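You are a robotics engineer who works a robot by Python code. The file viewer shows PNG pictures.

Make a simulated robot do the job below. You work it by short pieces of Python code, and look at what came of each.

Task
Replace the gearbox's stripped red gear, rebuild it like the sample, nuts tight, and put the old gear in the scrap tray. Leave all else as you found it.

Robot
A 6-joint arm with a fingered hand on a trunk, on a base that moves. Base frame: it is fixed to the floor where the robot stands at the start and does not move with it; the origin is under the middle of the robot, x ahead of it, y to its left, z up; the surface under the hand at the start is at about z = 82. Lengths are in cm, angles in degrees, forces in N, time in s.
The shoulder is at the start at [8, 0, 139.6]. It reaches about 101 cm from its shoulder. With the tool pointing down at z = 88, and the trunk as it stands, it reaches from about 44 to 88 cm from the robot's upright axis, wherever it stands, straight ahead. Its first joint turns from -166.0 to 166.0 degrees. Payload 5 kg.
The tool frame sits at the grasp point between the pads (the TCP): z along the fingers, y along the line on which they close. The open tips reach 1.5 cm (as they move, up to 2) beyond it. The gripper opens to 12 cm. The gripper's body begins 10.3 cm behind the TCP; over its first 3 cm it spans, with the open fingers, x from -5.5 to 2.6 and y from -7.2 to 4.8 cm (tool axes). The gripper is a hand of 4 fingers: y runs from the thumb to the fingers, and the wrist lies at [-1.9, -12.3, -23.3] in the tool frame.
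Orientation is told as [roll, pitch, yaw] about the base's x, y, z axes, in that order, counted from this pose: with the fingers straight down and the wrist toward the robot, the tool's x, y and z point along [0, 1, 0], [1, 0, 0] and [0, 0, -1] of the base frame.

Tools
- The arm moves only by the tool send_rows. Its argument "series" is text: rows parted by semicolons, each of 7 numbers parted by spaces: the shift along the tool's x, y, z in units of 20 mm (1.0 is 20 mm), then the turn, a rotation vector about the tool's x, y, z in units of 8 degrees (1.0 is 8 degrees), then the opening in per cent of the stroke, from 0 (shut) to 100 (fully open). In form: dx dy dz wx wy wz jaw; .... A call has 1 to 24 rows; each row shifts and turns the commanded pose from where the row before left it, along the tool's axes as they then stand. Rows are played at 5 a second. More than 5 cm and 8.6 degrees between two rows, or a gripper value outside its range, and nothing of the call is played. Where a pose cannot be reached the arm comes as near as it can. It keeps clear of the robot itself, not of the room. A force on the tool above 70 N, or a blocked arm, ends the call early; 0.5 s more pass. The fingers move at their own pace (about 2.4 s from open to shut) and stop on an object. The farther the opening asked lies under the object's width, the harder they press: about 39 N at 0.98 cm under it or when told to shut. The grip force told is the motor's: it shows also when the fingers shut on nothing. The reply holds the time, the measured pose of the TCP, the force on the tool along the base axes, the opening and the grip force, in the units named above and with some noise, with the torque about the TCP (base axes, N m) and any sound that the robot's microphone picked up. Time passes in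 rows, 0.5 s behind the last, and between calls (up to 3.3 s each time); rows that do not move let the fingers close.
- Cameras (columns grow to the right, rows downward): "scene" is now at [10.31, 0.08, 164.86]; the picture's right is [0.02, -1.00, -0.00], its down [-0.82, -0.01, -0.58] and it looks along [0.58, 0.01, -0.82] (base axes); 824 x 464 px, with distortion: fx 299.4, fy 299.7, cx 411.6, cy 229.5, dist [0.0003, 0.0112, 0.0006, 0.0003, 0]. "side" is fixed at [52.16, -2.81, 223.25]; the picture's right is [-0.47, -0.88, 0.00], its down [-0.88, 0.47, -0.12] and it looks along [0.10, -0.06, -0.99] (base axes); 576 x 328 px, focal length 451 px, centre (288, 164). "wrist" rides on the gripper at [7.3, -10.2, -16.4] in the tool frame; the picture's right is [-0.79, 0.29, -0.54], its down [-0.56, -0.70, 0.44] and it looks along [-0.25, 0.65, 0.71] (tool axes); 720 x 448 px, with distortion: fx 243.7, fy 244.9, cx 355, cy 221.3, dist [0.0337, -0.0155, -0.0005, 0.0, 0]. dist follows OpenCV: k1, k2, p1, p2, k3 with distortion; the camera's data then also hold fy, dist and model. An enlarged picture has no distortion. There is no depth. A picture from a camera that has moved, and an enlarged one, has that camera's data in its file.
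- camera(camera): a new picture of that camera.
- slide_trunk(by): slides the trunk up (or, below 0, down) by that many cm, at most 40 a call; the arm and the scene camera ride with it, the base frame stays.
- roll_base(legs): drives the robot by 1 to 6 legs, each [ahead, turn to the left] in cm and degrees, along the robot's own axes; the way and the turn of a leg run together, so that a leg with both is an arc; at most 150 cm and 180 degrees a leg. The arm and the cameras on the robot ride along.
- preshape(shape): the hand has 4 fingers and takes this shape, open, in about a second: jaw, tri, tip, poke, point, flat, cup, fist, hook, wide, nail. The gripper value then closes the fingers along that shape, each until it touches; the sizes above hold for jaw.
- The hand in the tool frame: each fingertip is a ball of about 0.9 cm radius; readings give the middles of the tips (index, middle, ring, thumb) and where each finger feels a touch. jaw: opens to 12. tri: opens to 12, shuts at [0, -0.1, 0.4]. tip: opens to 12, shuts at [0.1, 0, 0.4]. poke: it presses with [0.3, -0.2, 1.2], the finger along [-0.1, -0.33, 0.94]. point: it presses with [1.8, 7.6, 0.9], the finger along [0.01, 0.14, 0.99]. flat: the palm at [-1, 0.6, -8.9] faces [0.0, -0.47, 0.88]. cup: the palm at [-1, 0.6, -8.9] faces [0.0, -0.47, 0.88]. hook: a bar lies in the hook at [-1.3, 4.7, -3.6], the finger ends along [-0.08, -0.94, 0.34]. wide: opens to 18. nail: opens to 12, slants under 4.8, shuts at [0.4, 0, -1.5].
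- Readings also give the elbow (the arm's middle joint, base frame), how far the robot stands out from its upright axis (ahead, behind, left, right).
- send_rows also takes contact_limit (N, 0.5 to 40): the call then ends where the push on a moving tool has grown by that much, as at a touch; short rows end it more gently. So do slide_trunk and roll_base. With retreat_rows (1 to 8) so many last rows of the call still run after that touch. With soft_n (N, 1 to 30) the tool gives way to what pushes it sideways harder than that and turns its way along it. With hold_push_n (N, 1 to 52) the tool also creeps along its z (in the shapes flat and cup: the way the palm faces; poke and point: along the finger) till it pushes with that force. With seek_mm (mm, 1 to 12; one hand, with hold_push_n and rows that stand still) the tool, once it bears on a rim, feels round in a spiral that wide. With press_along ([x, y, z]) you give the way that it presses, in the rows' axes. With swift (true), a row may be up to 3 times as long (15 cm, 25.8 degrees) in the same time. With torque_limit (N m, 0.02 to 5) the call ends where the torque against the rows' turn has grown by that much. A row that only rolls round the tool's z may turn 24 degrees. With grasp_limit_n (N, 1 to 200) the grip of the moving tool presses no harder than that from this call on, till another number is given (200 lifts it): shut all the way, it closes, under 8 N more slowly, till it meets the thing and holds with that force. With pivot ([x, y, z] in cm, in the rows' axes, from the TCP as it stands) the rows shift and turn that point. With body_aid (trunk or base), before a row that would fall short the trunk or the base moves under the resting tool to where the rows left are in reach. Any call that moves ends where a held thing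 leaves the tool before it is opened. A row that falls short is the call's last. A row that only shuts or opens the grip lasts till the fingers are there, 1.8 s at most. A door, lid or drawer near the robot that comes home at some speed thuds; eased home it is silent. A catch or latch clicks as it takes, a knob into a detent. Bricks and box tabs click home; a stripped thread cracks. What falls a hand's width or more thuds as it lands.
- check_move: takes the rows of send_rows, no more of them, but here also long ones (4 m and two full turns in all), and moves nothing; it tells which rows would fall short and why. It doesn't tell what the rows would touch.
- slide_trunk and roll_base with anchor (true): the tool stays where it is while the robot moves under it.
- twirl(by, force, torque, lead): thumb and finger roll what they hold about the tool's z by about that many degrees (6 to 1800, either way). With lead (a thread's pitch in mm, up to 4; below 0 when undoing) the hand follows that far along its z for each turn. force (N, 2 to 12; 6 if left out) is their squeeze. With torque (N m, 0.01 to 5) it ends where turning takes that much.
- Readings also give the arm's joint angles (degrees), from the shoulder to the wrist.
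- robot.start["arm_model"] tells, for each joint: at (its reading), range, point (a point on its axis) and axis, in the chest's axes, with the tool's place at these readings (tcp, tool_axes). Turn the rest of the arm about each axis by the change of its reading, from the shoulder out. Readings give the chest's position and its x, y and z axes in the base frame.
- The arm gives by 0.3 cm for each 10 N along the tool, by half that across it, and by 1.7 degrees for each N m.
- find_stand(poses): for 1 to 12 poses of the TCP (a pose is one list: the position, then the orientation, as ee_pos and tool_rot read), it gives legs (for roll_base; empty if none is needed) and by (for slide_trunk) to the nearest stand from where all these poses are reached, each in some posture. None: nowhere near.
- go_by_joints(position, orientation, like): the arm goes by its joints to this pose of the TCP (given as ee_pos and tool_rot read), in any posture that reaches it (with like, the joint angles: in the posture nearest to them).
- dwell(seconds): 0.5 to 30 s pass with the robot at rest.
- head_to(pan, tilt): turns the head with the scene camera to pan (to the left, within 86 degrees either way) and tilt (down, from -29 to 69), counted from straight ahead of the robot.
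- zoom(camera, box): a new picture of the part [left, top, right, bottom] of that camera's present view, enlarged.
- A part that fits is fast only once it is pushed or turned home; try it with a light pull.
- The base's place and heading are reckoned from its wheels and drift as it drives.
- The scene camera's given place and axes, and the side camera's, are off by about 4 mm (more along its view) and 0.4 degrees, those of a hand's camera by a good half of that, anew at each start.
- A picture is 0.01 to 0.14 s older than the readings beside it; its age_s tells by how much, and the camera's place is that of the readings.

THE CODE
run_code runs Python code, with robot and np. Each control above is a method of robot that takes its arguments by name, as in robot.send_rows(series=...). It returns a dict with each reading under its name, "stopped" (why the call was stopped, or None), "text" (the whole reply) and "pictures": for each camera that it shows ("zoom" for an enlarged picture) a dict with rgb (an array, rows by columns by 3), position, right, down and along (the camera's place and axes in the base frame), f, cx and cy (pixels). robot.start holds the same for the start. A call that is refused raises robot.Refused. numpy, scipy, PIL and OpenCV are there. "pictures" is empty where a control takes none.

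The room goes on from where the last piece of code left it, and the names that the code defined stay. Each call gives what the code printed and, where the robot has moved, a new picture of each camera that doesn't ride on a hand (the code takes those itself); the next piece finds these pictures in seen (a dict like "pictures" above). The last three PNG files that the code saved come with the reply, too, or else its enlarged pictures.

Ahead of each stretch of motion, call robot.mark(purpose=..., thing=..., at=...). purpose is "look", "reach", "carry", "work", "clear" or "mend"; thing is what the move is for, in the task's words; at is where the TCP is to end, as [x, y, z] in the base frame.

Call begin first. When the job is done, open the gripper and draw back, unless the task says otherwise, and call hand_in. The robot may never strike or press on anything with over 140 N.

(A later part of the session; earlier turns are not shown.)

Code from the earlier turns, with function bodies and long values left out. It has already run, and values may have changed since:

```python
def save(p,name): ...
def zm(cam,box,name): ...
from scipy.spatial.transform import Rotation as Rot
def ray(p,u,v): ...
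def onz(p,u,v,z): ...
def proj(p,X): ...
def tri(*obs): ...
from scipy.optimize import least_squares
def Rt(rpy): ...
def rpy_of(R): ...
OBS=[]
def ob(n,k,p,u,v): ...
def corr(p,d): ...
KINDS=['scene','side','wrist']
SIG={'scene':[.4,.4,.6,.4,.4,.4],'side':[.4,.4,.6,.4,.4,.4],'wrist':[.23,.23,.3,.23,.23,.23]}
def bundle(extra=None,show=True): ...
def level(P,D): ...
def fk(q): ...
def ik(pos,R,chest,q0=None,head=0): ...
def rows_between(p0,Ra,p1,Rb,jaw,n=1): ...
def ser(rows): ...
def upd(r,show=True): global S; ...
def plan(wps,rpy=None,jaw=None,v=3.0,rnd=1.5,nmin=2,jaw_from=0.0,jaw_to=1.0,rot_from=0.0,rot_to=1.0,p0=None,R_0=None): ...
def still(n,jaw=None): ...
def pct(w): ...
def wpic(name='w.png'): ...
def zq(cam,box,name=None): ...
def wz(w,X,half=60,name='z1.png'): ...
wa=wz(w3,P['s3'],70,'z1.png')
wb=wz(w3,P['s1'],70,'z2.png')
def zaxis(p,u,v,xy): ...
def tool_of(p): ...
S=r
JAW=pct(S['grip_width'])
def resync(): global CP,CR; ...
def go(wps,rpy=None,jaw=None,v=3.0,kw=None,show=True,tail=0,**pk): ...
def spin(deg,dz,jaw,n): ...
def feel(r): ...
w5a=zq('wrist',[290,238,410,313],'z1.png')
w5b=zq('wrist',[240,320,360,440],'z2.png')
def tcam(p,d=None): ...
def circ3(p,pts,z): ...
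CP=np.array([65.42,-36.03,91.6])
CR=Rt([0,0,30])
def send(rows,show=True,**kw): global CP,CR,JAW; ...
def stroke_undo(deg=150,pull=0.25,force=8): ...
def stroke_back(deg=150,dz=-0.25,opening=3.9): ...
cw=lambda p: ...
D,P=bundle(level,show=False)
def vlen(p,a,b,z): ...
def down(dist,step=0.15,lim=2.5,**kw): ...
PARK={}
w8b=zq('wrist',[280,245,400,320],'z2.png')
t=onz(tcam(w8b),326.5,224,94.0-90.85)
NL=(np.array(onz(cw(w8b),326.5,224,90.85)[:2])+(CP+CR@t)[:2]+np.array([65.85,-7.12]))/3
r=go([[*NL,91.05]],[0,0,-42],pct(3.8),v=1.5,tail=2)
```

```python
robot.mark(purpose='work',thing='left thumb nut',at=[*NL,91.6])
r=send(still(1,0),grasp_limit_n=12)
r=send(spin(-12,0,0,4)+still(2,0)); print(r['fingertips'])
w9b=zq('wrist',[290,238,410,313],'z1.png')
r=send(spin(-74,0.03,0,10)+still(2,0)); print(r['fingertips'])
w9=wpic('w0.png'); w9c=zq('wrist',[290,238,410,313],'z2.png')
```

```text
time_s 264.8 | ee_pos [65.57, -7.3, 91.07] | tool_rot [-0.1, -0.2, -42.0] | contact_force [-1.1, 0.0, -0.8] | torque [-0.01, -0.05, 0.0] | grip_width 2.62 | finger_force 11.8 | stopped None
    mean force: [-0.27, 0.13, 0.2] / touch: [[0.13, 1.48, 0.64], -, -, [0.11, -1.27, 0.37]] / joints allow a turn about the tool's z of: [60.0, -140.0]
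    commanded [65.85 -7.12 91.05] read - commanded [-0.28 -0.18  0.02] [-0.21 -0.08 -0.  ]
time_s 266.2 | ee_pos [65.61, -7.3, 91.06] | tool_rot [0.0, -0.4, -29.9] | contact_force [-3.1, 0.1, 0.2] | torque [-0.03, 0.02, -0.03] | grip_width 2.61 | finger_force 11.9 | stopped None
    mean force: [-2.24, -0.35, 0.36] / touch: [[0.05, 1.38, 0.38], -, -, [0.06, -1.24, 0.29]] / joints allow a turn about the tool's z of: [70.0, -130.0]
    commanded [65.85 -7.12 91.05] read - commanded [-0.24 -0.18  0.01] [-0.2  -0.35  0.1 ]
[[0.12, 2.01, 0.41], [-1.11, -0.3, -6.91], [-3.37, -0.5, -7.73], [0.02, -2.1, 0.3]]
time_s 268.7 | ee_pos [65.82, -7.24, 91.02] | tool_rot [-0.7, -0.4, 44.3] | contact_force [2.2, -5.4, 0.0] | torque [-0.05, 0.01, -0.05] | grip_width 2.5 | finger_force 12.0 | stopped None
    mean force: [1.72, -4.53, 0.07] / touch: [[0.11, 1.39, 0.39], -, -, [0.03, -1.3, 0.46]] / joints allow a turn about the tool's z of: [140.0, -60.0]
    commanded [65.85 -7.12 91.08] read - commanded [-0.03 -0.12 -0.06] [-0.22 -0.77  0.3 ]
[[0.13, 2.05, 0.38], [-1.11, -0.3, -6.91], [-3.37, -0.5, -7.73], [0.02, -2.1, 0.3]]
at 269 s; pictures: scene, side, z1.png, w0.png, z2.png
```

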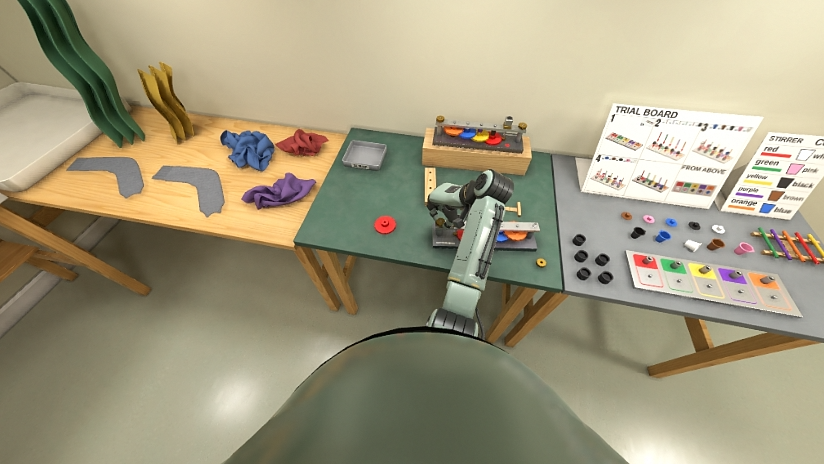

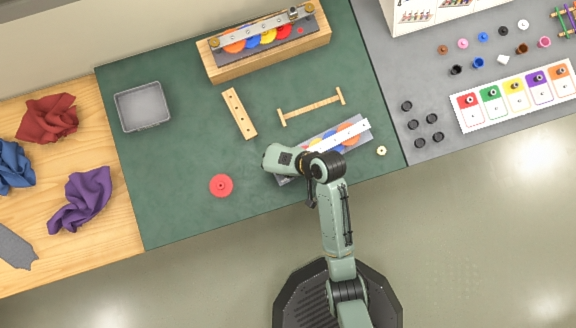

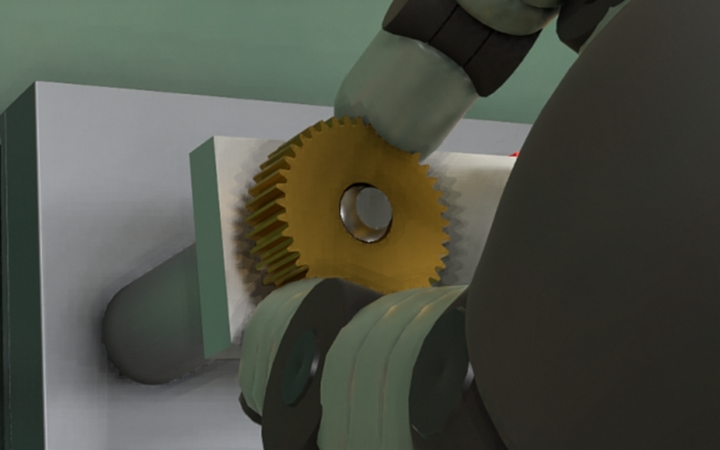

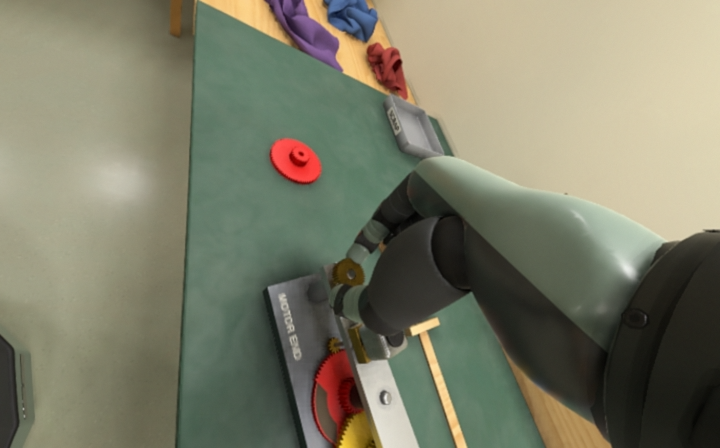

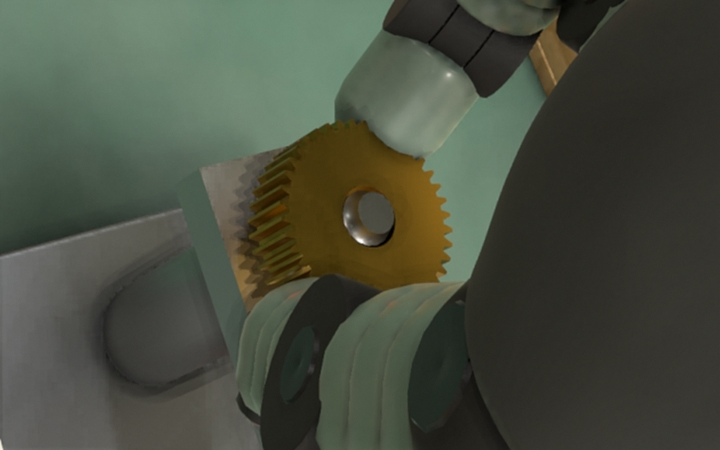

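```python
nL=86
def stroke_back(deg,dz,opening=3.7,n=6,shift=(0,0)):
    rows=still(1,pct(opening))+spin(deg,dz,pct(opening),n)
    rows[0]=np.r_[CR.T@np.r_[shift,0]/2,0,0,0,pct(opening)]
    return send(rows,show=False)
def stroke_undo(deg,pull=0.0,force=8,n=9):
    r=send(still(1,0)+spin(-deg,0.125*deg/360+pull,0,n)+(still(3,0) if pull else []),show=False,grasp_limit_n=force)
    print('grip',r['grip_width'],r['finger_force'],r['ee_pos'],r['tool_rot'],r['contact_force'],feel(r),r['torque'][2],r['stopped'])
    return r
stroke_back(92,0,shift=(0.03,-0.04)); r=stroke_undo(96); nL+=96
for i in range(3):
    stroke_back(96,0); r=stroke_undo(96); nL+=96
    if r['stopped']: break
print(nL,CP,rpy_of(CR),S['time_s'])
w9c=zq('wrist',[290,238,410,313],'z2.png')
```

```text
grip 2.47 7.4 [65.78, -7.15, 91.14] [-0.6, -0.4, 48.1] [-0.1, -0.2, 1.2] {'touch': [[0.13, 1.49, 0.48], None, None, [-0.08, -1.44, 0.52]]} -0.03 None
grip 1.99 8.0 [65.78, -7.0, 91.1] [-0.4, -0.1, 48.3] [3.8, 0.2, 0.9] {'touch': [[-0.04, 1.41, 0.6], None, None, [0.11, -1.31, 0.27]]} -0.04 None
grip 1.9 7.5 [65.87, -7.05, 91.2] [-0.4, -0.2, 48.1] [3.2, 2.1, 0.8] {'touch': [[0.21, 1.28, 0.47], None, None, [-0.13, -1.37, 0.4]]} -0.03 None
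grip 2.03 7.8 [65.9, -7.01, 91.16] [-0.6, -0.1, 48.0] [2.3, 1.3, 3.5] {'touch': [[0.01, 1.35, 0.68], None, None, [0.16, -1.57, 0.35]]} -0.02 None
470 [65.88 -7.16 91.21] [ 0.  0. 48.] 293.6
at 294 s; pictures: scene, side, z2.png
```

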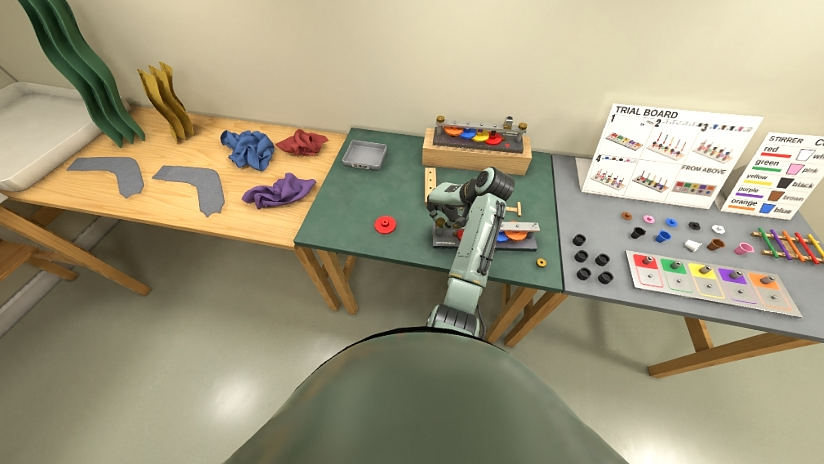

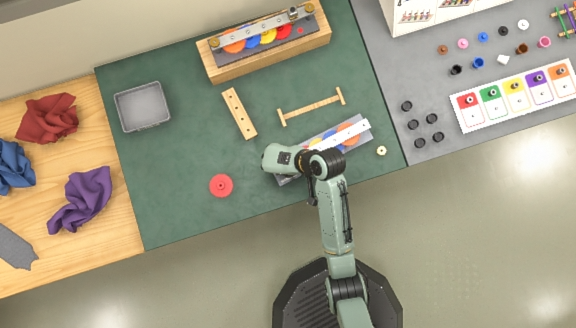

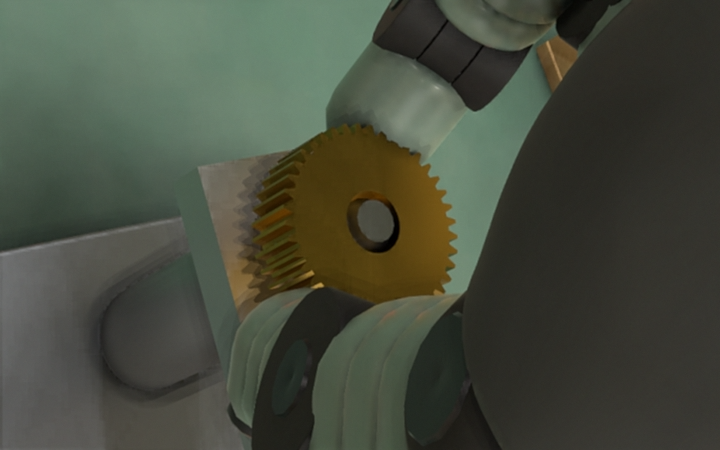

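```python
for i in range(10):
    stroke_back(96,0); r=stroke_undo(96); nL+=96
    if r['stopped'] or np.linalg.norm(r['contact_force'])>9: break
print(nL,CP,rpy_of(CR),S['time_s'])
w9c=zq('wrist',[290,238,410,313],'z2.png')
```

```text
grip 2.32 8.1 [65.84, -7.11, 91.03] [-0.7, -0.2, 48.2] [3.1, 1.9, 0.9] {'touch': [[0.06, 1.27, 0.49], None, None, [-0.07, -1.42, 0.47]]} -0.01 None
grip 1.95 8.1 [65.94, -7.01, 91.08] [-0.6, -0.2, 48.3] [0.8, 3.4, 1.2] {'touch': [[-0.03, 1.32, 0.58], None, None, [-0.01, -1.47, 0.47]]} -0.02 None
grip 2.22 7.4 [65.83, -7.24, 91.16] [-0.5, -0.2, 48.0] [0.8, 0.4, 1.0] {'touch': [[0.12, 1.39, 0.57], None, None, [0.07, -1.36, 0.27]]} -0.06 None
grip 2.16 7.6 [65.93, -7.22, 91.11] [-0.4, -0.3, 47.9] [3.6, 1.9, 0.6] {'touch': [[0.23, 1.26, 0.56], None, None, [-0.11, -1.43, 0.36]]} -0.03 None
grip 2.31 7.6 [65.8, -7.04, 91.16] [-0.3, 0.0, 48.0] [0.8, -0.7, 1.5] {'touch': [[0.0, 1.4, 0.43], None, None, [0.23, -1.4, 0.3]]} -0.02 None
grip 2.24 8.4 [66.0, -7.1, 91.12] [-0.4, -0.2, 48.2] [2.3, 1.1, 1.2] {'touch': [[0.23, 1.27, 0.52], None, None, [-0.11, -1.39, 0.3]]} -0.03 None
grip 2.29 8.3 [65.98, -7.12, 90.95] [-0.6, -0.4, 48.1] [3.8, 0.0, 1.6] {'touch': [[0.01, 1.31, 0.51], None, None, [0.15, -1.39, 0.36]]} -0.04 None
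grip 2.29 8.1 [65.75, -6.98, 90.96] [-0.3, -0.3, 47.7] [-2.8, 2.4, 0.1] {'touch': [[-0.12, 1.91, 1.0], None, None, [-0.16, -2.09, 1.27]]} -0.11 None
grip 2.05 7.8 [65.94, -7.11, 91.15] [-0.3, -0.1, 48.0] [2.6, -2.5, 2.7] {'touch': [[0.1, 1.5, 0.63], None, None, [0.0, -1.52, 0.42]]} -0.05 None
grip 2.17 7.6 [65.84, -7.15, 91.07] [-0.4, -0.3, 47.8] [2.6, -0.2, 0.7] {'touch': [[0.12, 1.32, 0.5], None, None, [-0.12, -1.37, 0.35]]} -0.03 None
1430 [65.88 -7.16 91.54] [ 0.    0.   48.02] 355.2
at 355 s; pictures: scene, side, z2.png
```

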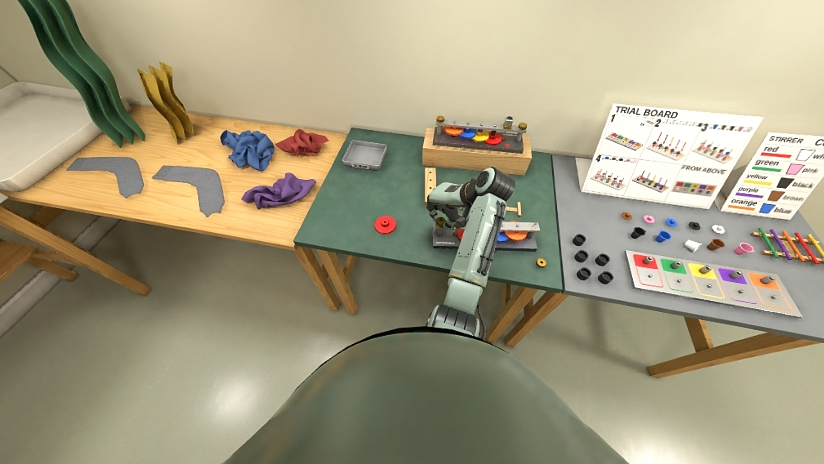

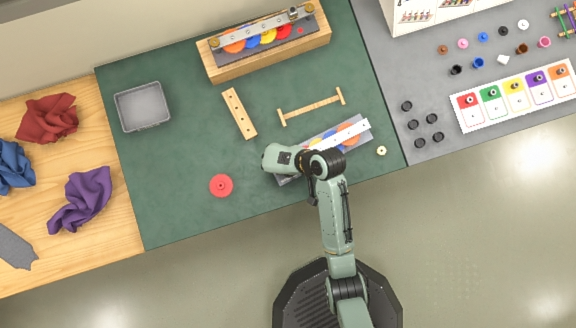

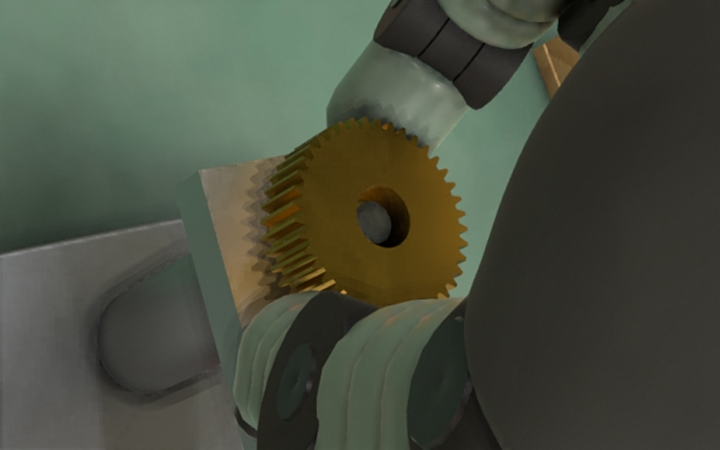

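```python
CP[2]=91.1
dz=0.15
for i in range(5):
    stroke_back(96,dz); r=stroke_undo(96,pull=0.3); nL+=96; dz=-0.3
    w9c=zq('wrist',[290,238,410,313],'z%d.png'%i)
    if r['stopped'] or r['mean force'][2]>-0.8: break
print(nL,CP,rpy_of(CR),S['time_s'])
```

```text
grip 2.52 4.3 [65.8, -7.12, 91.44] [-0.1, -0.3, 47.9] [1.5, 0.8, -0.1] {'mean force': [0.48, 0.79, -0.58], 'touch': [[0.04, 1.28, 0.45], None, None, [0.12, -1.42, 0.24]]} -0.01 None
1526 [65.88 -7.16 91.58] [ 0.    0.   48.02] 361.6
at 362 s; pictures: scene, side, z0.png
```

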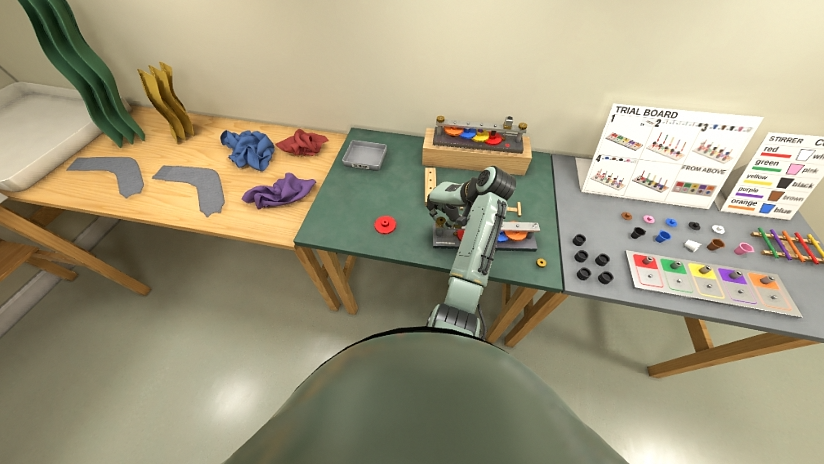

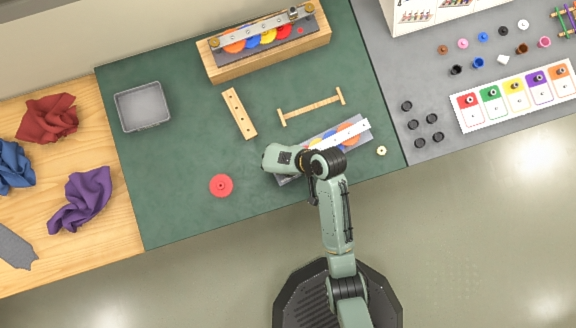

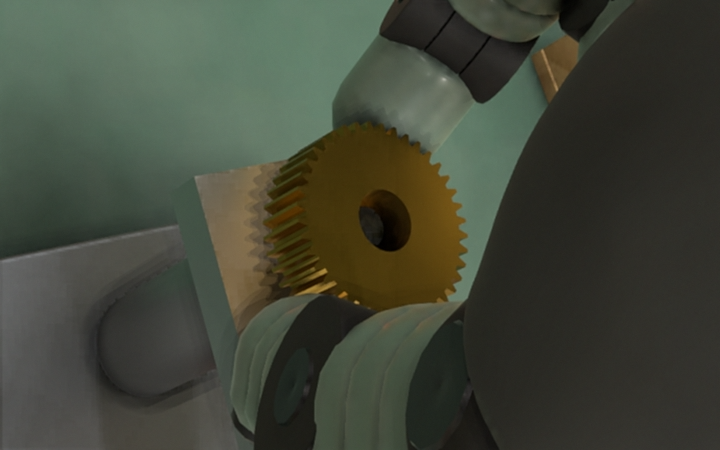

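```python
robot.mark(purpose='carry',thing='left thumb nut',at=[62.0,3.0,83.5])
r=send([np.r_[0,0,-0.1,0,0,0,0]]*2+[np.r_[0,0,-0.2,0,0,0,0]]*4+still(2,0),contact_limit=3.5)
w9=wpic('w0.png'); w9c=zq('wrist',[290,238,410,313],'z1.png')
```

```text
time_s 363.5 | ee_pos [65.77, -7.19, 93.49] | tool_rot [-0.1, -0.3, 47.9] | contact_force [-0.5, 0.9, -0.7] | torque [-0.03, 0.05, 0.0] | grip_width 2.49 | finger_force 4.4 | stopped None
    mean force: [0.05, 0.06, -0.18] / touch: [[-0.03, 1.29, 0.47], -, -, [0.18, -1.36, 0.37]] / joints allow a turn about the tool's z of: [140.0, -40.0]
    commanded [65.88 -7.16 93.58] read - commanded [-0.11 -0.03 -0.09] [ 0.16 -0.28 -0.12]
at 363 s; pictures: scene, side, w0.png, z1.png
```

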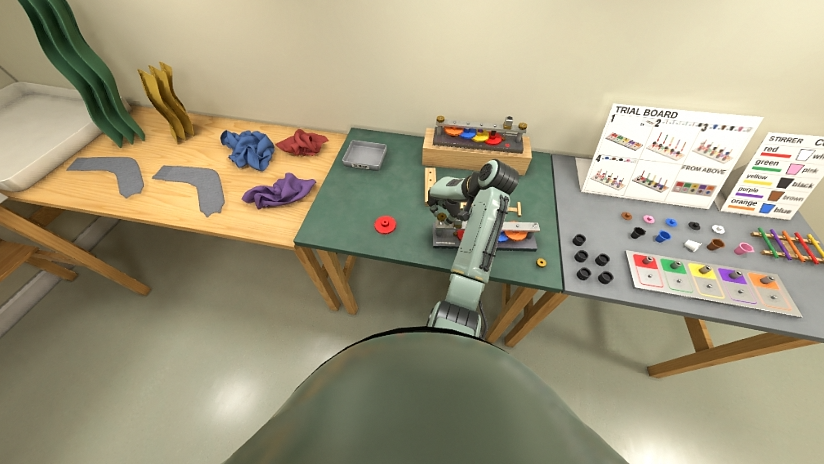

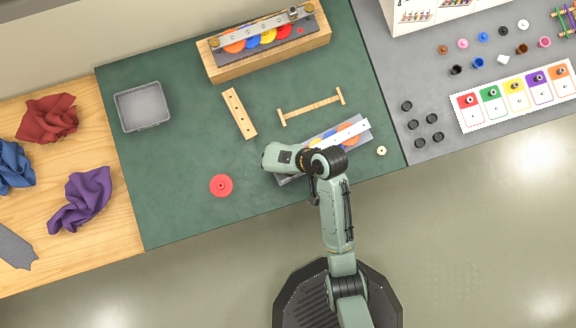

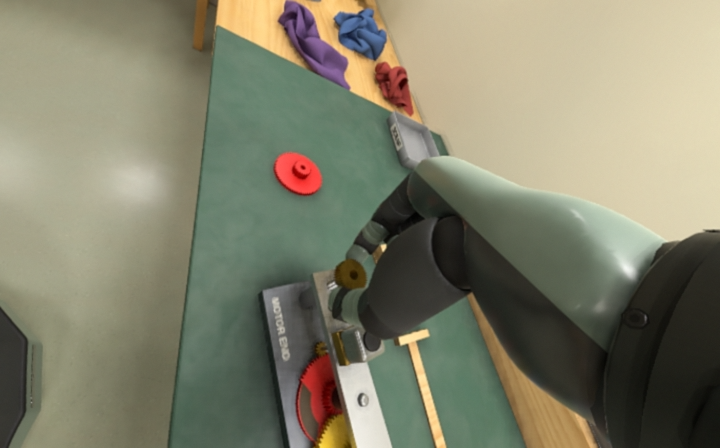

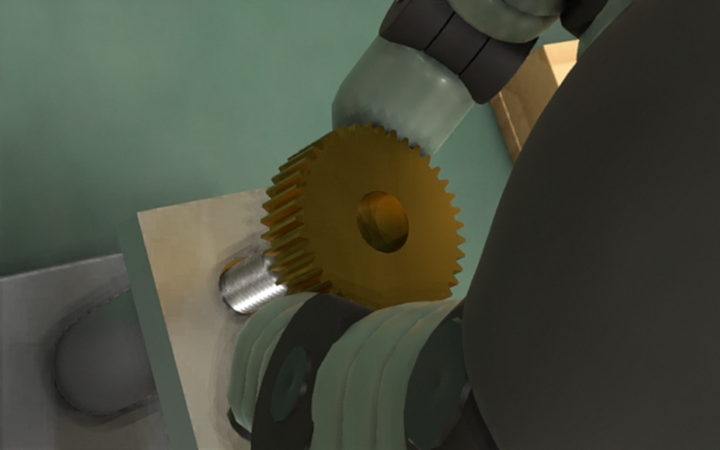

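```python
robot.mark(purpose='carry',thing='left thumb nut',at=[62.3,3.0,83.5])
r=go([[62.3,3.0,93.5],[62.3,3.0,84.2]],[0,0,0],rnd=5,v=2.0)
r=down(1.2,0.12,2.0); print(r['fingertips'])
PARK['nutL']=(CP.copy(),0)
w7=wpic('w0.png'); w7a=zq('wrist',[290,238,410,313],'z1.png')
```

```text
time_s 366.6 | ee_pos [62.39, 3.16, 84.19] | tool_rot [0.1, -0.2, -0.3] | contact_force [-0.1, 0.0, 0.2] | torque [-0.02, 0.03, 0.0] | grip_width 2.33 | finger_force 3.6 | stopped None
    touch: [[0.1, 1.3, 0.56], -, -, [0.24, -1.41, 0.29]] / joints allow a turn about the tool's z of: [100.0, -130.0]
    commanded [62.3  3.  84.2] read - commanded [ 0.09  0.16 -0.01] [ 0.1 -0.2 -0.3]
time_s 368.6 | ee_pos [62.36, 3.02, 83.6] | tool_rot [0.1, -0.3, -0.3] | contact_force [0.6, 0.0, 0.3] | torque [-0.01, 0.01, 0.01] | grip_width 2.27 | finger_force 4.8 | stopped stopped in row 8: the force on the tool changed by as much as was asked; the commanded pose now lies on the row's line, as far along as the tool got
    touch: [[0.09, 1.39, 0.73], -, -, [0.25, -1.43, 0.32]] / joints allow a turn about the tool's z of: [100.0, -170.0] / stopped in row 8: the force on the tool changed by as much as was asked; the commanded pose now lies on the row's line, as far along as the tool got
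    commanded [62.3  3.  83.6] read - commanded [ 0.06  0.02 -0.  ] [ 0.1 -0.3 -0.3]
[[0.08, 1.93, 0.42], [-1.09, -0.32, -6.56], [-3.37, -0.58, -7.38], [0.05, -2.23, 0.25]]
at 369 s; pictures: scene, side, w0.png, z1.png
```

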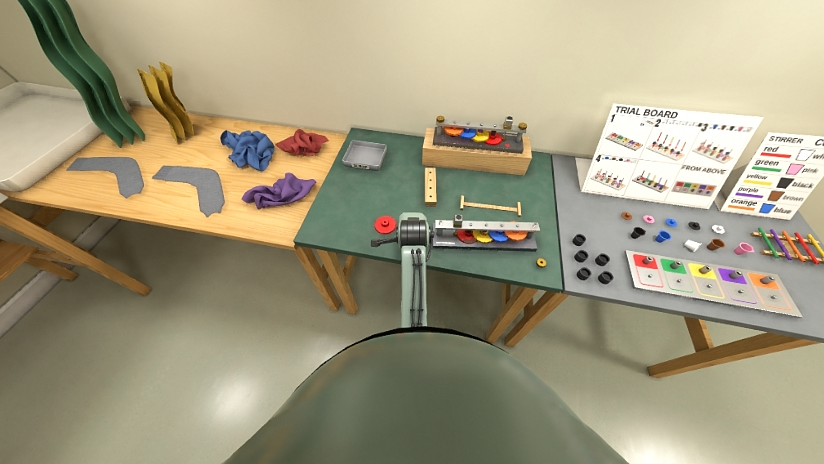

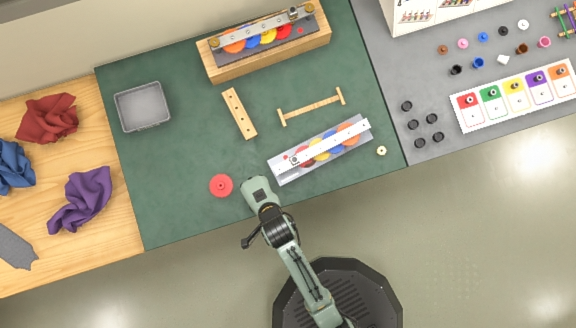

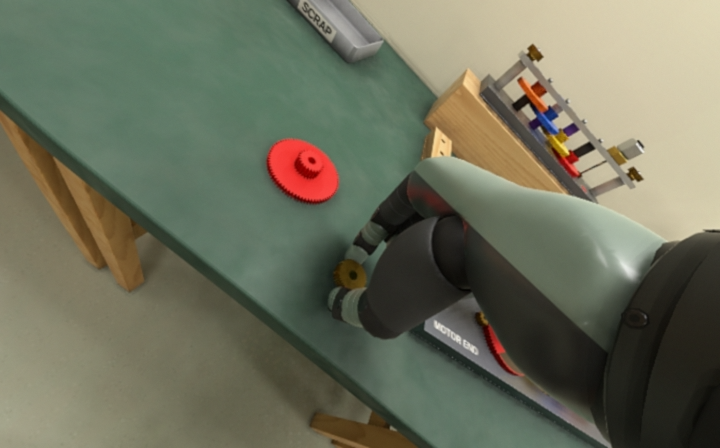

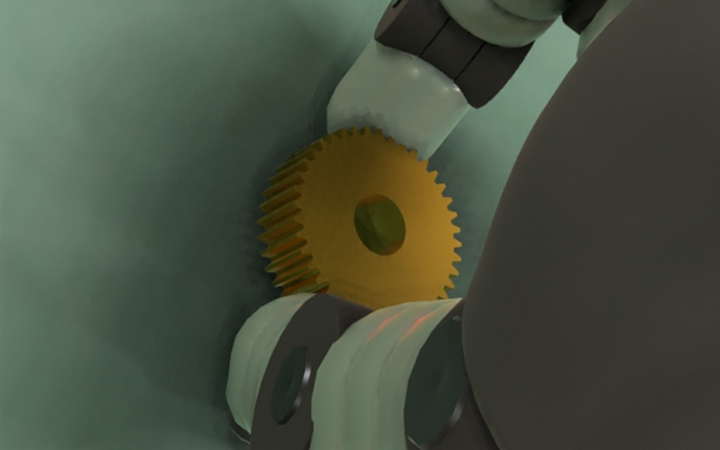

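```python
smp=zq('wrist',[485,35,660,205],'z2.png')
robot.mark(purpose='clear',thing='left thumb nut',at=[62.3,3,88])
send(still(1,pct(4.0)),show=False)
w8a=zq('wrist',[290,238,410,313]); NUTL_IMG=w8a
GY=-0.77
def axis_x(y): return 65.85+(y+7.12)*0.39/29.02
BG=np.array([axis_x(-20.6),-20.6])
robot.mark(purpose='reach',thing='bridge with the motor',at=[*BG,89.5])
r=go([[62.3,3,97],[64,-8,98],[*BG,97.5],[*BG,95.0]],[0,0,GY],rnd=4,v=3.2)
r=upd(robot.preshape(shape='tri')); JAW=100.; print(r['fingertips'])
w10=wpic('w0.png'); w10a=wz(w10,P['s2'],100,'z1.png')
```

```text
time_s 374.1 | ee_pos [65.61, -20.69, 95.01] | tool_rot [0.1, -0.2, -1.0] | contact_force [-0.6, -0.8, -0.3] | torque [-0.02, -0.03, -0.01] | grip_width 4.19 | finger_force 0.1 | stopped None
    joints allow a turn about the tool's z of: [110.0, -90.0]
    commanded [ 65.67 -20.6   95.  ] read - commanded [-0.06 -0.09  0.01] [ 0.1  -0.2  -0.23]
time_s 375.0 | ee_pos [65.6, -20.68, 95.03] | tool_rot [0.0, -0.3, -1.0] | contact_force [1.1, 0.0, -0.8] | torque [-0.01, -0.02, 0.01] | grip_width 11.3 | finger_force 0.1 | stopped None
[[1.03, 6.88, 0.43], [-1.26, 6.6, 0.45], [-3.25, -0.88, -6.51], [0.04, -6.89, 0.39]]
at 375 s; pictures: scene, side, z2.png, w0.png, z1.png
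```

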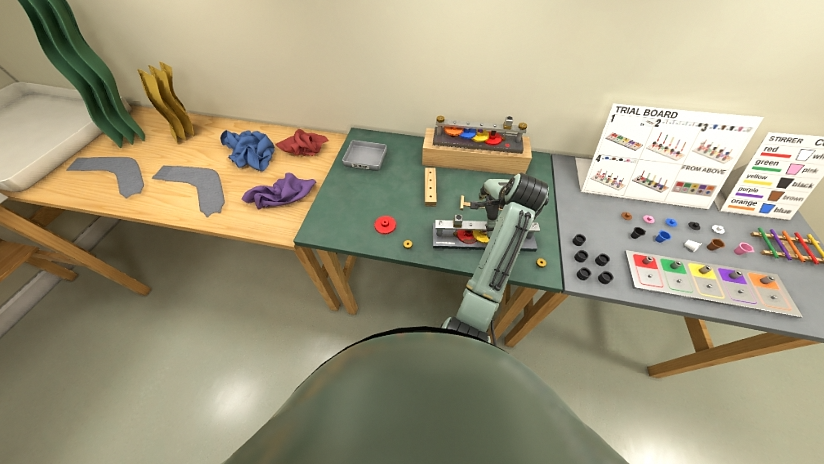

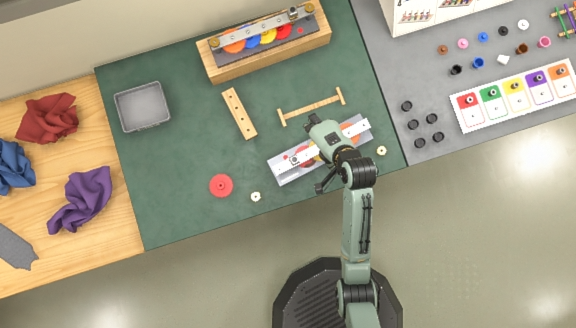

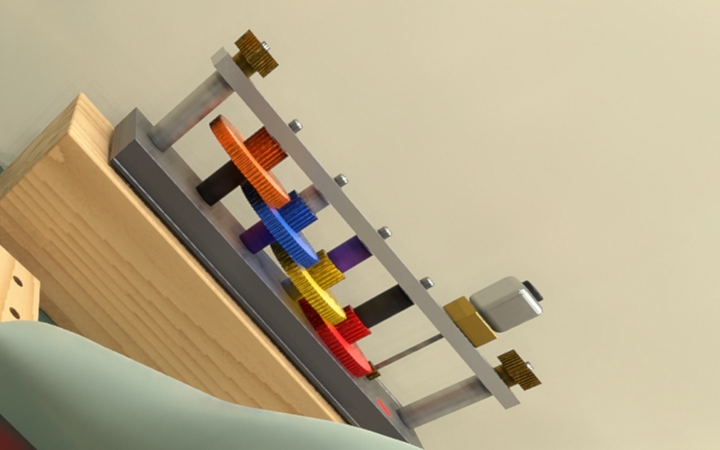

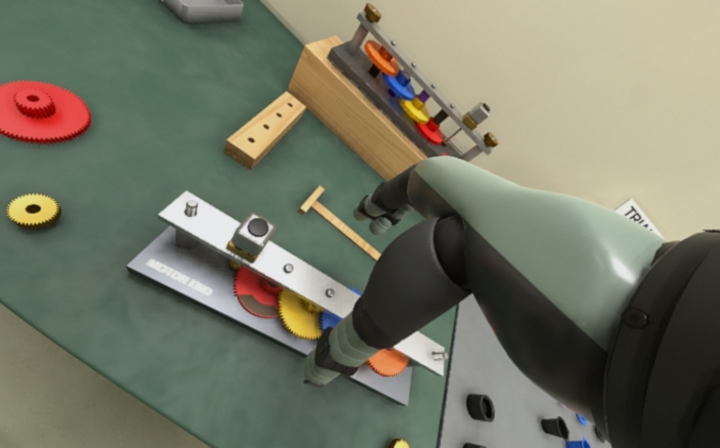

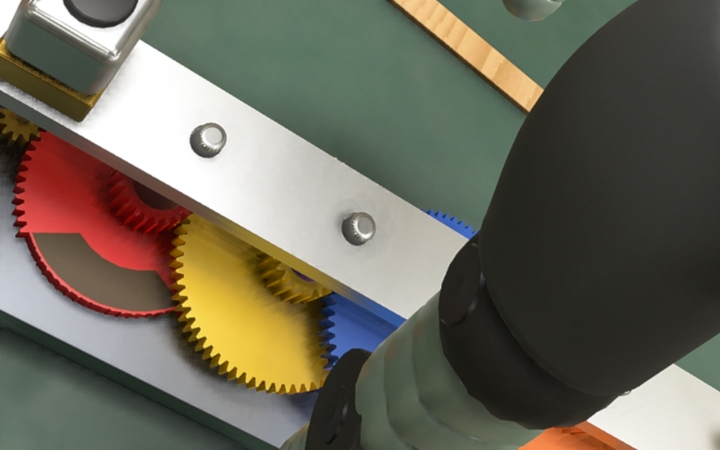

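```python
print(onz(cw(w10a),212,136,89.86),P['s1'],onz(cw(w10a),363,225,89.86),P['s2'])
w10b=zq('wrist',[115,180,275,290],'z1.png'); w10c=zq('wrist',[370,320,470,415],'z2.png')
w10d=zq('wrist',[215,80,345,225],'z3.png')
```

```text
[ 65.8  -16.57  89.86] [ 65.74 -16.49  89.86] [ 65.76 -21.39  89.86] [ 65.68 -21.3   89.86]
at 375 s; pictures: z1.png, z2.png, z3.png
```

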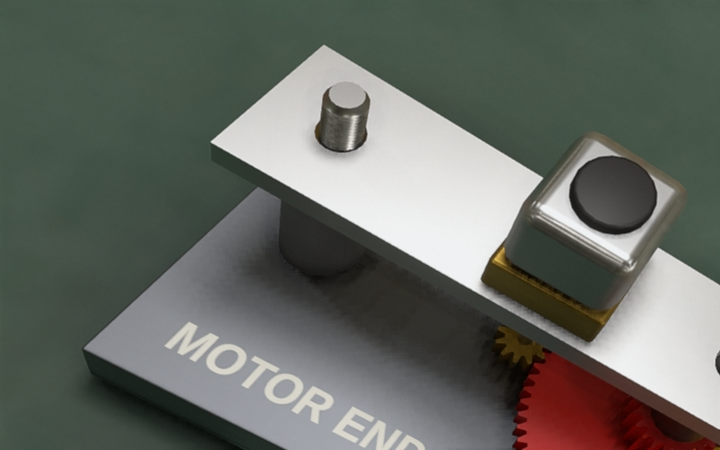

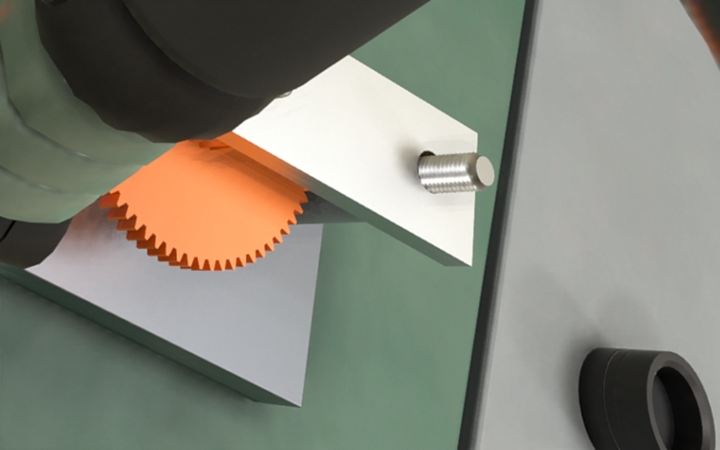

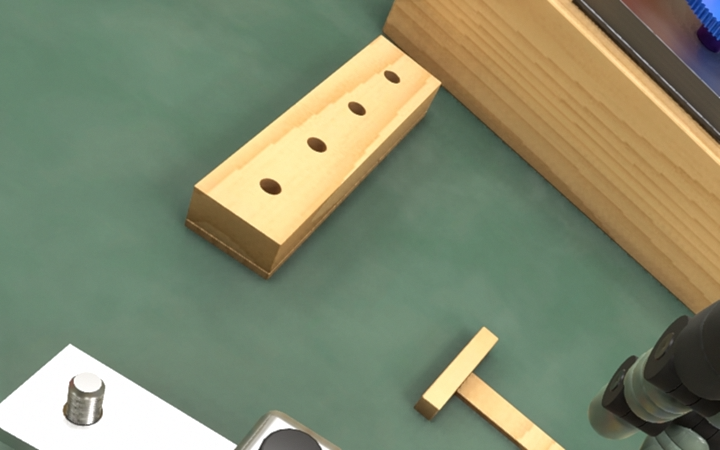

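```python
ob('s1','wrist',w10a,212,136); ob('s2','wrist',w10a,363,225)
ob('studL','wrist',w10b,346.5,94.5); ob('baseFL','wrist',w10b,83,349); ob('motor','wrist',w10b,614,193)
ob('studR','wrist',w10c,485,171); ob('baseFR','wrist',w10c,301.5,406)
for n,uv in [('h4',(270.5,186)),('h3',(317,145)),('h2',(357,108.5)),('h1',(392,77)),('rLbl',(484,327))]: ob(n,'wrist',w10d,*uv)
ob('studL','wrist',w8b,332,219); ob('baseBL','wrist',w8b,1,112)
ob('studL','wrist',w9b,373,208); ob('baseBL','wrist',w9b,36,82)
ob('s3','wrist',wa,365,222); ob('s1','wrist',wb,362,220)
ob('s4','wrist',w5b,448,84); ob('s3','wrist',w5b,329,397); ob('studR','wrist',w5a,377,230)
def shot(p): return tuple(np.round(p['position'],2))
def bundle(extra=None,show=True):
    names=sorted({o[0] for o in OBS}); shots=sorted({shot(o[2]) for o in OBS if o[1]=='wrist'})
    X0=[P[n] if n in P else tri(*[(o[2],o[3],o[4]) for o in OBS if o[0]==n])[0] for n in names]
    nb=18+3*len(names); x0=np.r_[np.zeros(18),np.ravel(X0),np.zeros(6*len(shots))]
    pre=[]
    for n,k,p,u,v in OBS:
        A=np.stack([p['right'],p['down'],p['along']],1);U,_,Vt=np.linalg.svd(A);A=U@Vt
        o,d=ray(p,u,v); pre.append((names.index(n),KINDS.index(k),shots.index(shot(p)) if k=='wrist' else -1,o,A,A.T@d))
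    ni=np.array([q[0] for q in pre]);ki=np.array([q[1] for q in pre]);si=np.array([q[2] for q in pre])
    O=np.array([q[3] for q in pre]);As=np.array([q[4] for q in pre]);ds=np.array([q[5] for q in pre])
    def f(x):
        Dk=x[:18].reshape(3,6);X=x[18:nb].reshape(-1,3);E=np.r_[x[nb:].reshape(-1,6),np.zeros((1,6))]
        dd=Dk[ki]+E[si]
        o=O+np.einsum('nij,nj->ni',As,dd[:,:3]); d=np.einsum('nij,nj->ni',As,Rot.from_rotvec(np.radians(dd[:,3:])).apply(ds))
        res=list(np.ravel(np.cross(X[ni]-o,d)/np.where(ki==2,0.025,0.04)[:,None]))
        for i,k in enumerate(KINDS): res+=list(Dk[i]/SIG[k])
        res+=list(np.ravel(E[:-1]/[.1,.1,.1,.12,.12,.12]))
        if extra: res+=list(extra(dict(zip(names,X)),None))
        return np.array(res)
    s=least_squares(f,x0,loss='soft_l1',f_scale=2.0)
    Dn={k:s.x[6*i:6*i+6] for i,k in enumerate(KINDS)}; Pn={n:s.x[18+3*i:21+3*i] for i,n in enumerate(names)}
    if show:
        print(Dn); print(s.x[nb:].reshape(-1,6))
        for n in names: print(n,Pn[n],[round(float(np.linalg.norm(s.fun[3*j:3*j+3])*(0.025 if o[1]=='wrist' else 0.04)),2) for j,o in enumerate(OBS) if o[0]==n])
    return Dn,Pn
D,P=bundle(level)
```

```text
{'scene': array([-0.38, -0.1 , -0.02, -0.04, -0.33, -0.34]), 'side': array([-0.05,  0.04,  0.08, -0.16,  0.05, -0.11]), 'wrist': array([-0.09, -0.01, -0.09,  0.05, -0.03, -0.  ])}
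[[-0.05  0.06 -0.03  0.    0.03  0.06]
 [-0.06 -0.01  0.01  0.01 -0.05 -0.09]
 [-0.    0.02  0.01 -0.    0.02  0.02]
 [ 0.02 -0.12  0.02  0.06  0.01 -0.  ]
 [ 0.02  0.05 -0.01 -0.02  0.01 -0.04]
 [-0.02  0.04  0.05 -0.02 -0.1   0.02]
 [ 0.01 -0.    0.05  0.    0.05 -0.  ]
 [ 0.05  0.01 -0.04 -0.01 -0.01 -0.01]
 [ 0.01 -0.06 -0.08  0.01  0.02  0.04]]
baseBL [70.28 -5.2  83.83] [0.04, 0.04, 0.01, 0.01]
baseFL [61.35 -5.02 83.83] [0.01, 0.03, 0.01]
baseFR [ 60.9  -37.94  83.84] [0.06, 0.03, 0.02, 0.01]
h1 [93.54 -4.52 84.54] [0.03, 0.01, 0.01]
h2 [89.53 -4.51 84.55] [0.01, 0.01, 0.01]
h3 [85.54 -4.5  84.52] [0.0, 0.02, 0.01]
h4 [81.52 -4.48 84.54] [0.02, 0.0, 0.01]
motor [ 65.68 -12.25  93.33] [0.03, 0.02, 0.02]
new [70.26 11.05 83.93] [0.02, 0.02, 0.0, 0.01]
rLbl [ 83.38 -15.7   83.15] [0.03, 0.01, 0.02]
rLfr [ 77.35 -15.82  83.22] [0.05, 0.06]
rRbr [ 80.69 -36.46  83.2 ] [0.04, 0.01, 0.01]
rRfr [ 74.8  -35.67  83.16] [0.02, 0.02]
s1 [ 65.63 -16.42  89.93] [0.02, 0.02, 0.02, 0.0, 0.01, 0.01]
s2 [ 65.56 -21.22  89.92] [0.03, 0.01, 0.02, 0.01, 0.02]
s3 [ 65.48 -26.02  89.93] [0.03, 0.0, 0.02, 0.01, 0.0, 0.01]
s4 [ 65.43 -30.83  89.93] [0.02, 0.03, 0.02, 0.02, 0.02]
studL [65.78 -7.05 91.06] [0.04, 0.01, 0.01, 0.01, 0.02, 0.01]
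studR [ 65.36 -36.05  91.04] [0.01, 0.03, 0.05, 0.02, 0.01, 0.01, 0.0, 0.02]
at 375 s; pictures: none, as the robot has not moved
```

```python
GY=-0.83
def axis_x(y): return 65.78+(y+7.05)*0.42/29.0
BG=np.array([axis_x(-20.6),-20.6])
r=go([[*BG,89.55]],[0,0,GY],pct(4.4),v=1.0,jaw_to=0.85,tail=2); print(r['fingertips'])
w11=wpic('w0.png'); w11a=zq('wrist',[290,238,410,313],'z1.png')
r=send(still(1,0)+still(3,0),grasp_limit_n=22); print(r['fingertips'])
w12=wpic('w0.png'); w12a=zq('wrist',[290,238,410,313],'z2.png')
```

```text
time_s 377.8 | ee_pos [65.38, -20.67, 89.4] | tool_rot [0.0, -0.3, -1.0] | contact_force [0.3, 0.6, 0.1] | torque [0.01, -0.01, 0.04] | grip_width 4.54 | finger_force 0.1 | stopped None
    mean force: [-0.15, -0.26, -0.39] / joints allow a turn about the tool's z of: [130.0, -100.0]
    commanded [ 65.58 -20.6   89.55] read - commanded [-0.2  -0.07 -0.15] [-0.   -0.3  -0.17]
[[1.1, 3.09, 0.51], [-1.11, 3.07, 0.43], [-3.27, -0.86, -6.62], [-0.07, -3.18, 0.25]]
time_s 379.9 | ee_pos [65.38, -20.65, 89.35] | tool_rot [0.1, -0.3, -1.0] | contact_force [-0.1, 0.3, 0.8] | torque [0.02, -0.01, 0.02] | grip_width 2.7 | finger_force 22.1 | stopped None
    mean force: [0.38, 0.2, 0.1] / touch: [[1.07, 1.58, 0.45], [-1.23, 1.67, 0.35], -, [0.07, -1.44, 0.31]] / joints allow a turn about the tool's z of: [130.0, -100.0]
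    commanded [ 65.58 -20.6   89.55] read - commanded [-0.2  -0.05 -0.2 ] [ 0.1  -0.3  -0.17]
[[1.12, 2.19, 0.48], [-1.24, 2.28, 0.41], [-3.3, -0.69, -7.36], [0.0, -2.04, 0.31]]
at 380 s; pictures: scene, side, z1.png, w0.png, z2.png
```

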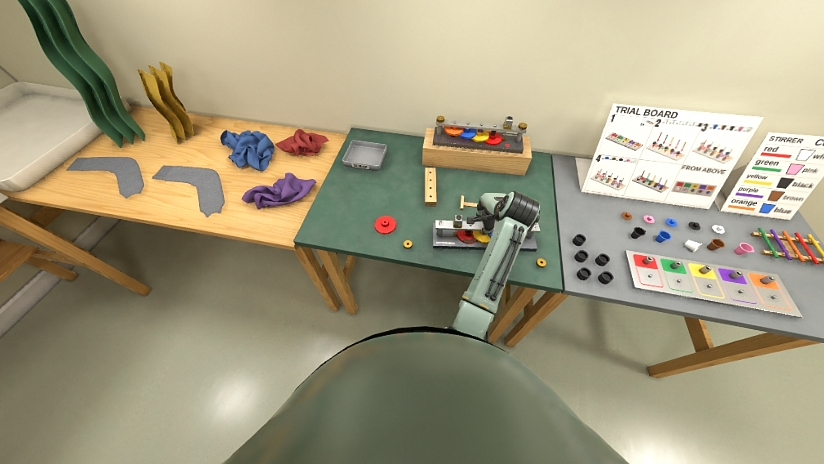

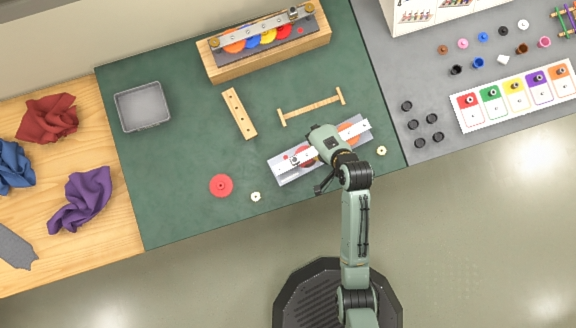

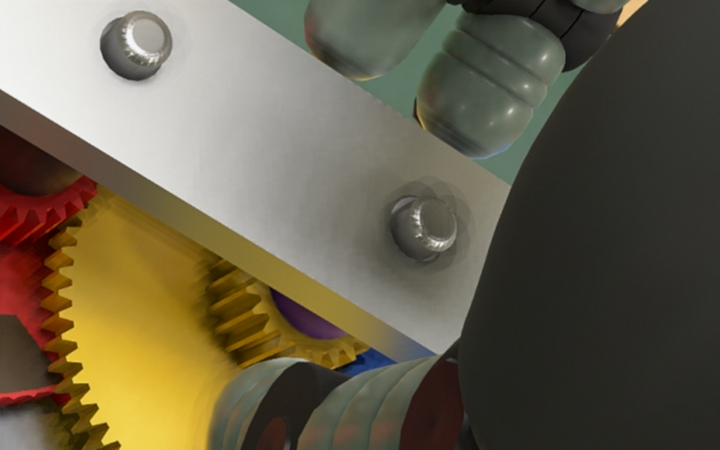

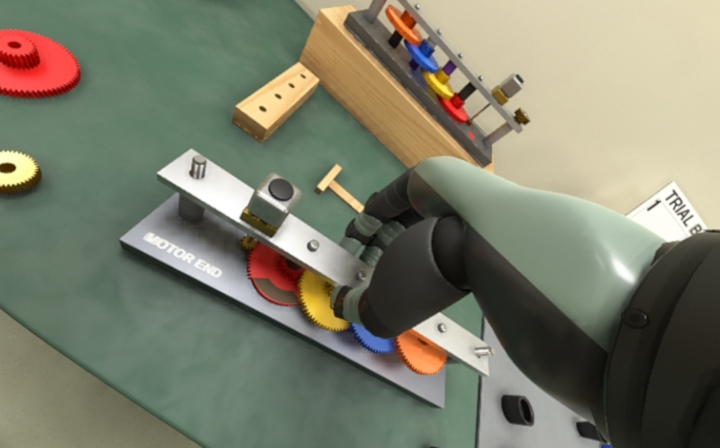

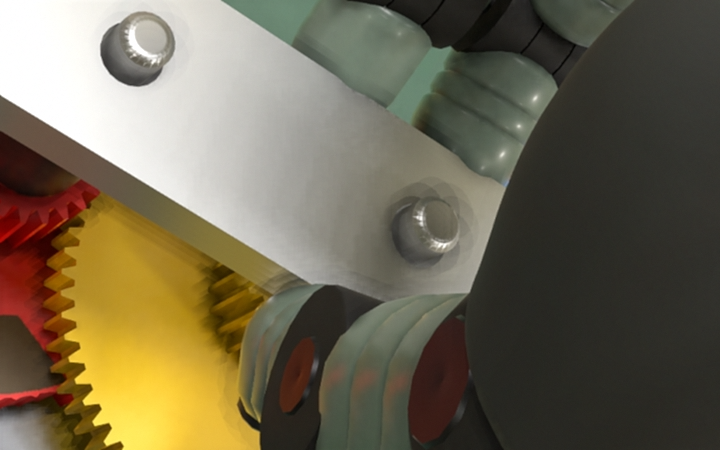

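```python
BOXL=[140,135,260,210]; BOXR=[410,310,510,400]; BOXM=[220,210,340,285]
REF_BR={'pose':(CP.copy(),CR.copy(),list(S['ee_pos']),list(S['tool_rot'])),'full':w12,'L':zq('wrist',BOXL),'R':zq('wrist',BOXR),'M':zq('wrist',BOXM),'C':w12a}
robot.mark(purpose='carry',thing='bridge with the motor',at=[79,-25,84])
r=send([np.r_[0,0,-0.1,0,0,0,0]]*11+still(3,0),contact_limit=9)
w13=wpic('w0.png'); a=zq('wrist',[140,135,340,290],'z1.png'); b=zq('scene',[420,195,550,265],'z2.png')
```

```text
time_s 382.8 | ee_pos [65.6, -20.66, 91.63] | tool_rot [0.0, -0.2, -1.0] | contact_force [0.0, -0.3, -2.2] | torque [-0.02, -0.05, 0.0] | grip_width 2.68 | finger_force 22.0 | stopped None
    mean force: [-0.1, -0.23, -2.52] / touch: [[1.06, 1.62, 0.51], [-1.14, 1.57, 0.44], -, [0.03, -1.39, 0.3]] / joints allow a turn about the tool's z of: [120.0, -110.0]
    commanded [ 65.58 -20.6   91.75] read - commanded [ 0.02 -0.06 -0.12] [-0.   -0.2  -0.17]
at 383 s; pictures: scene, side, w0.png, z1.png, z2.png
```

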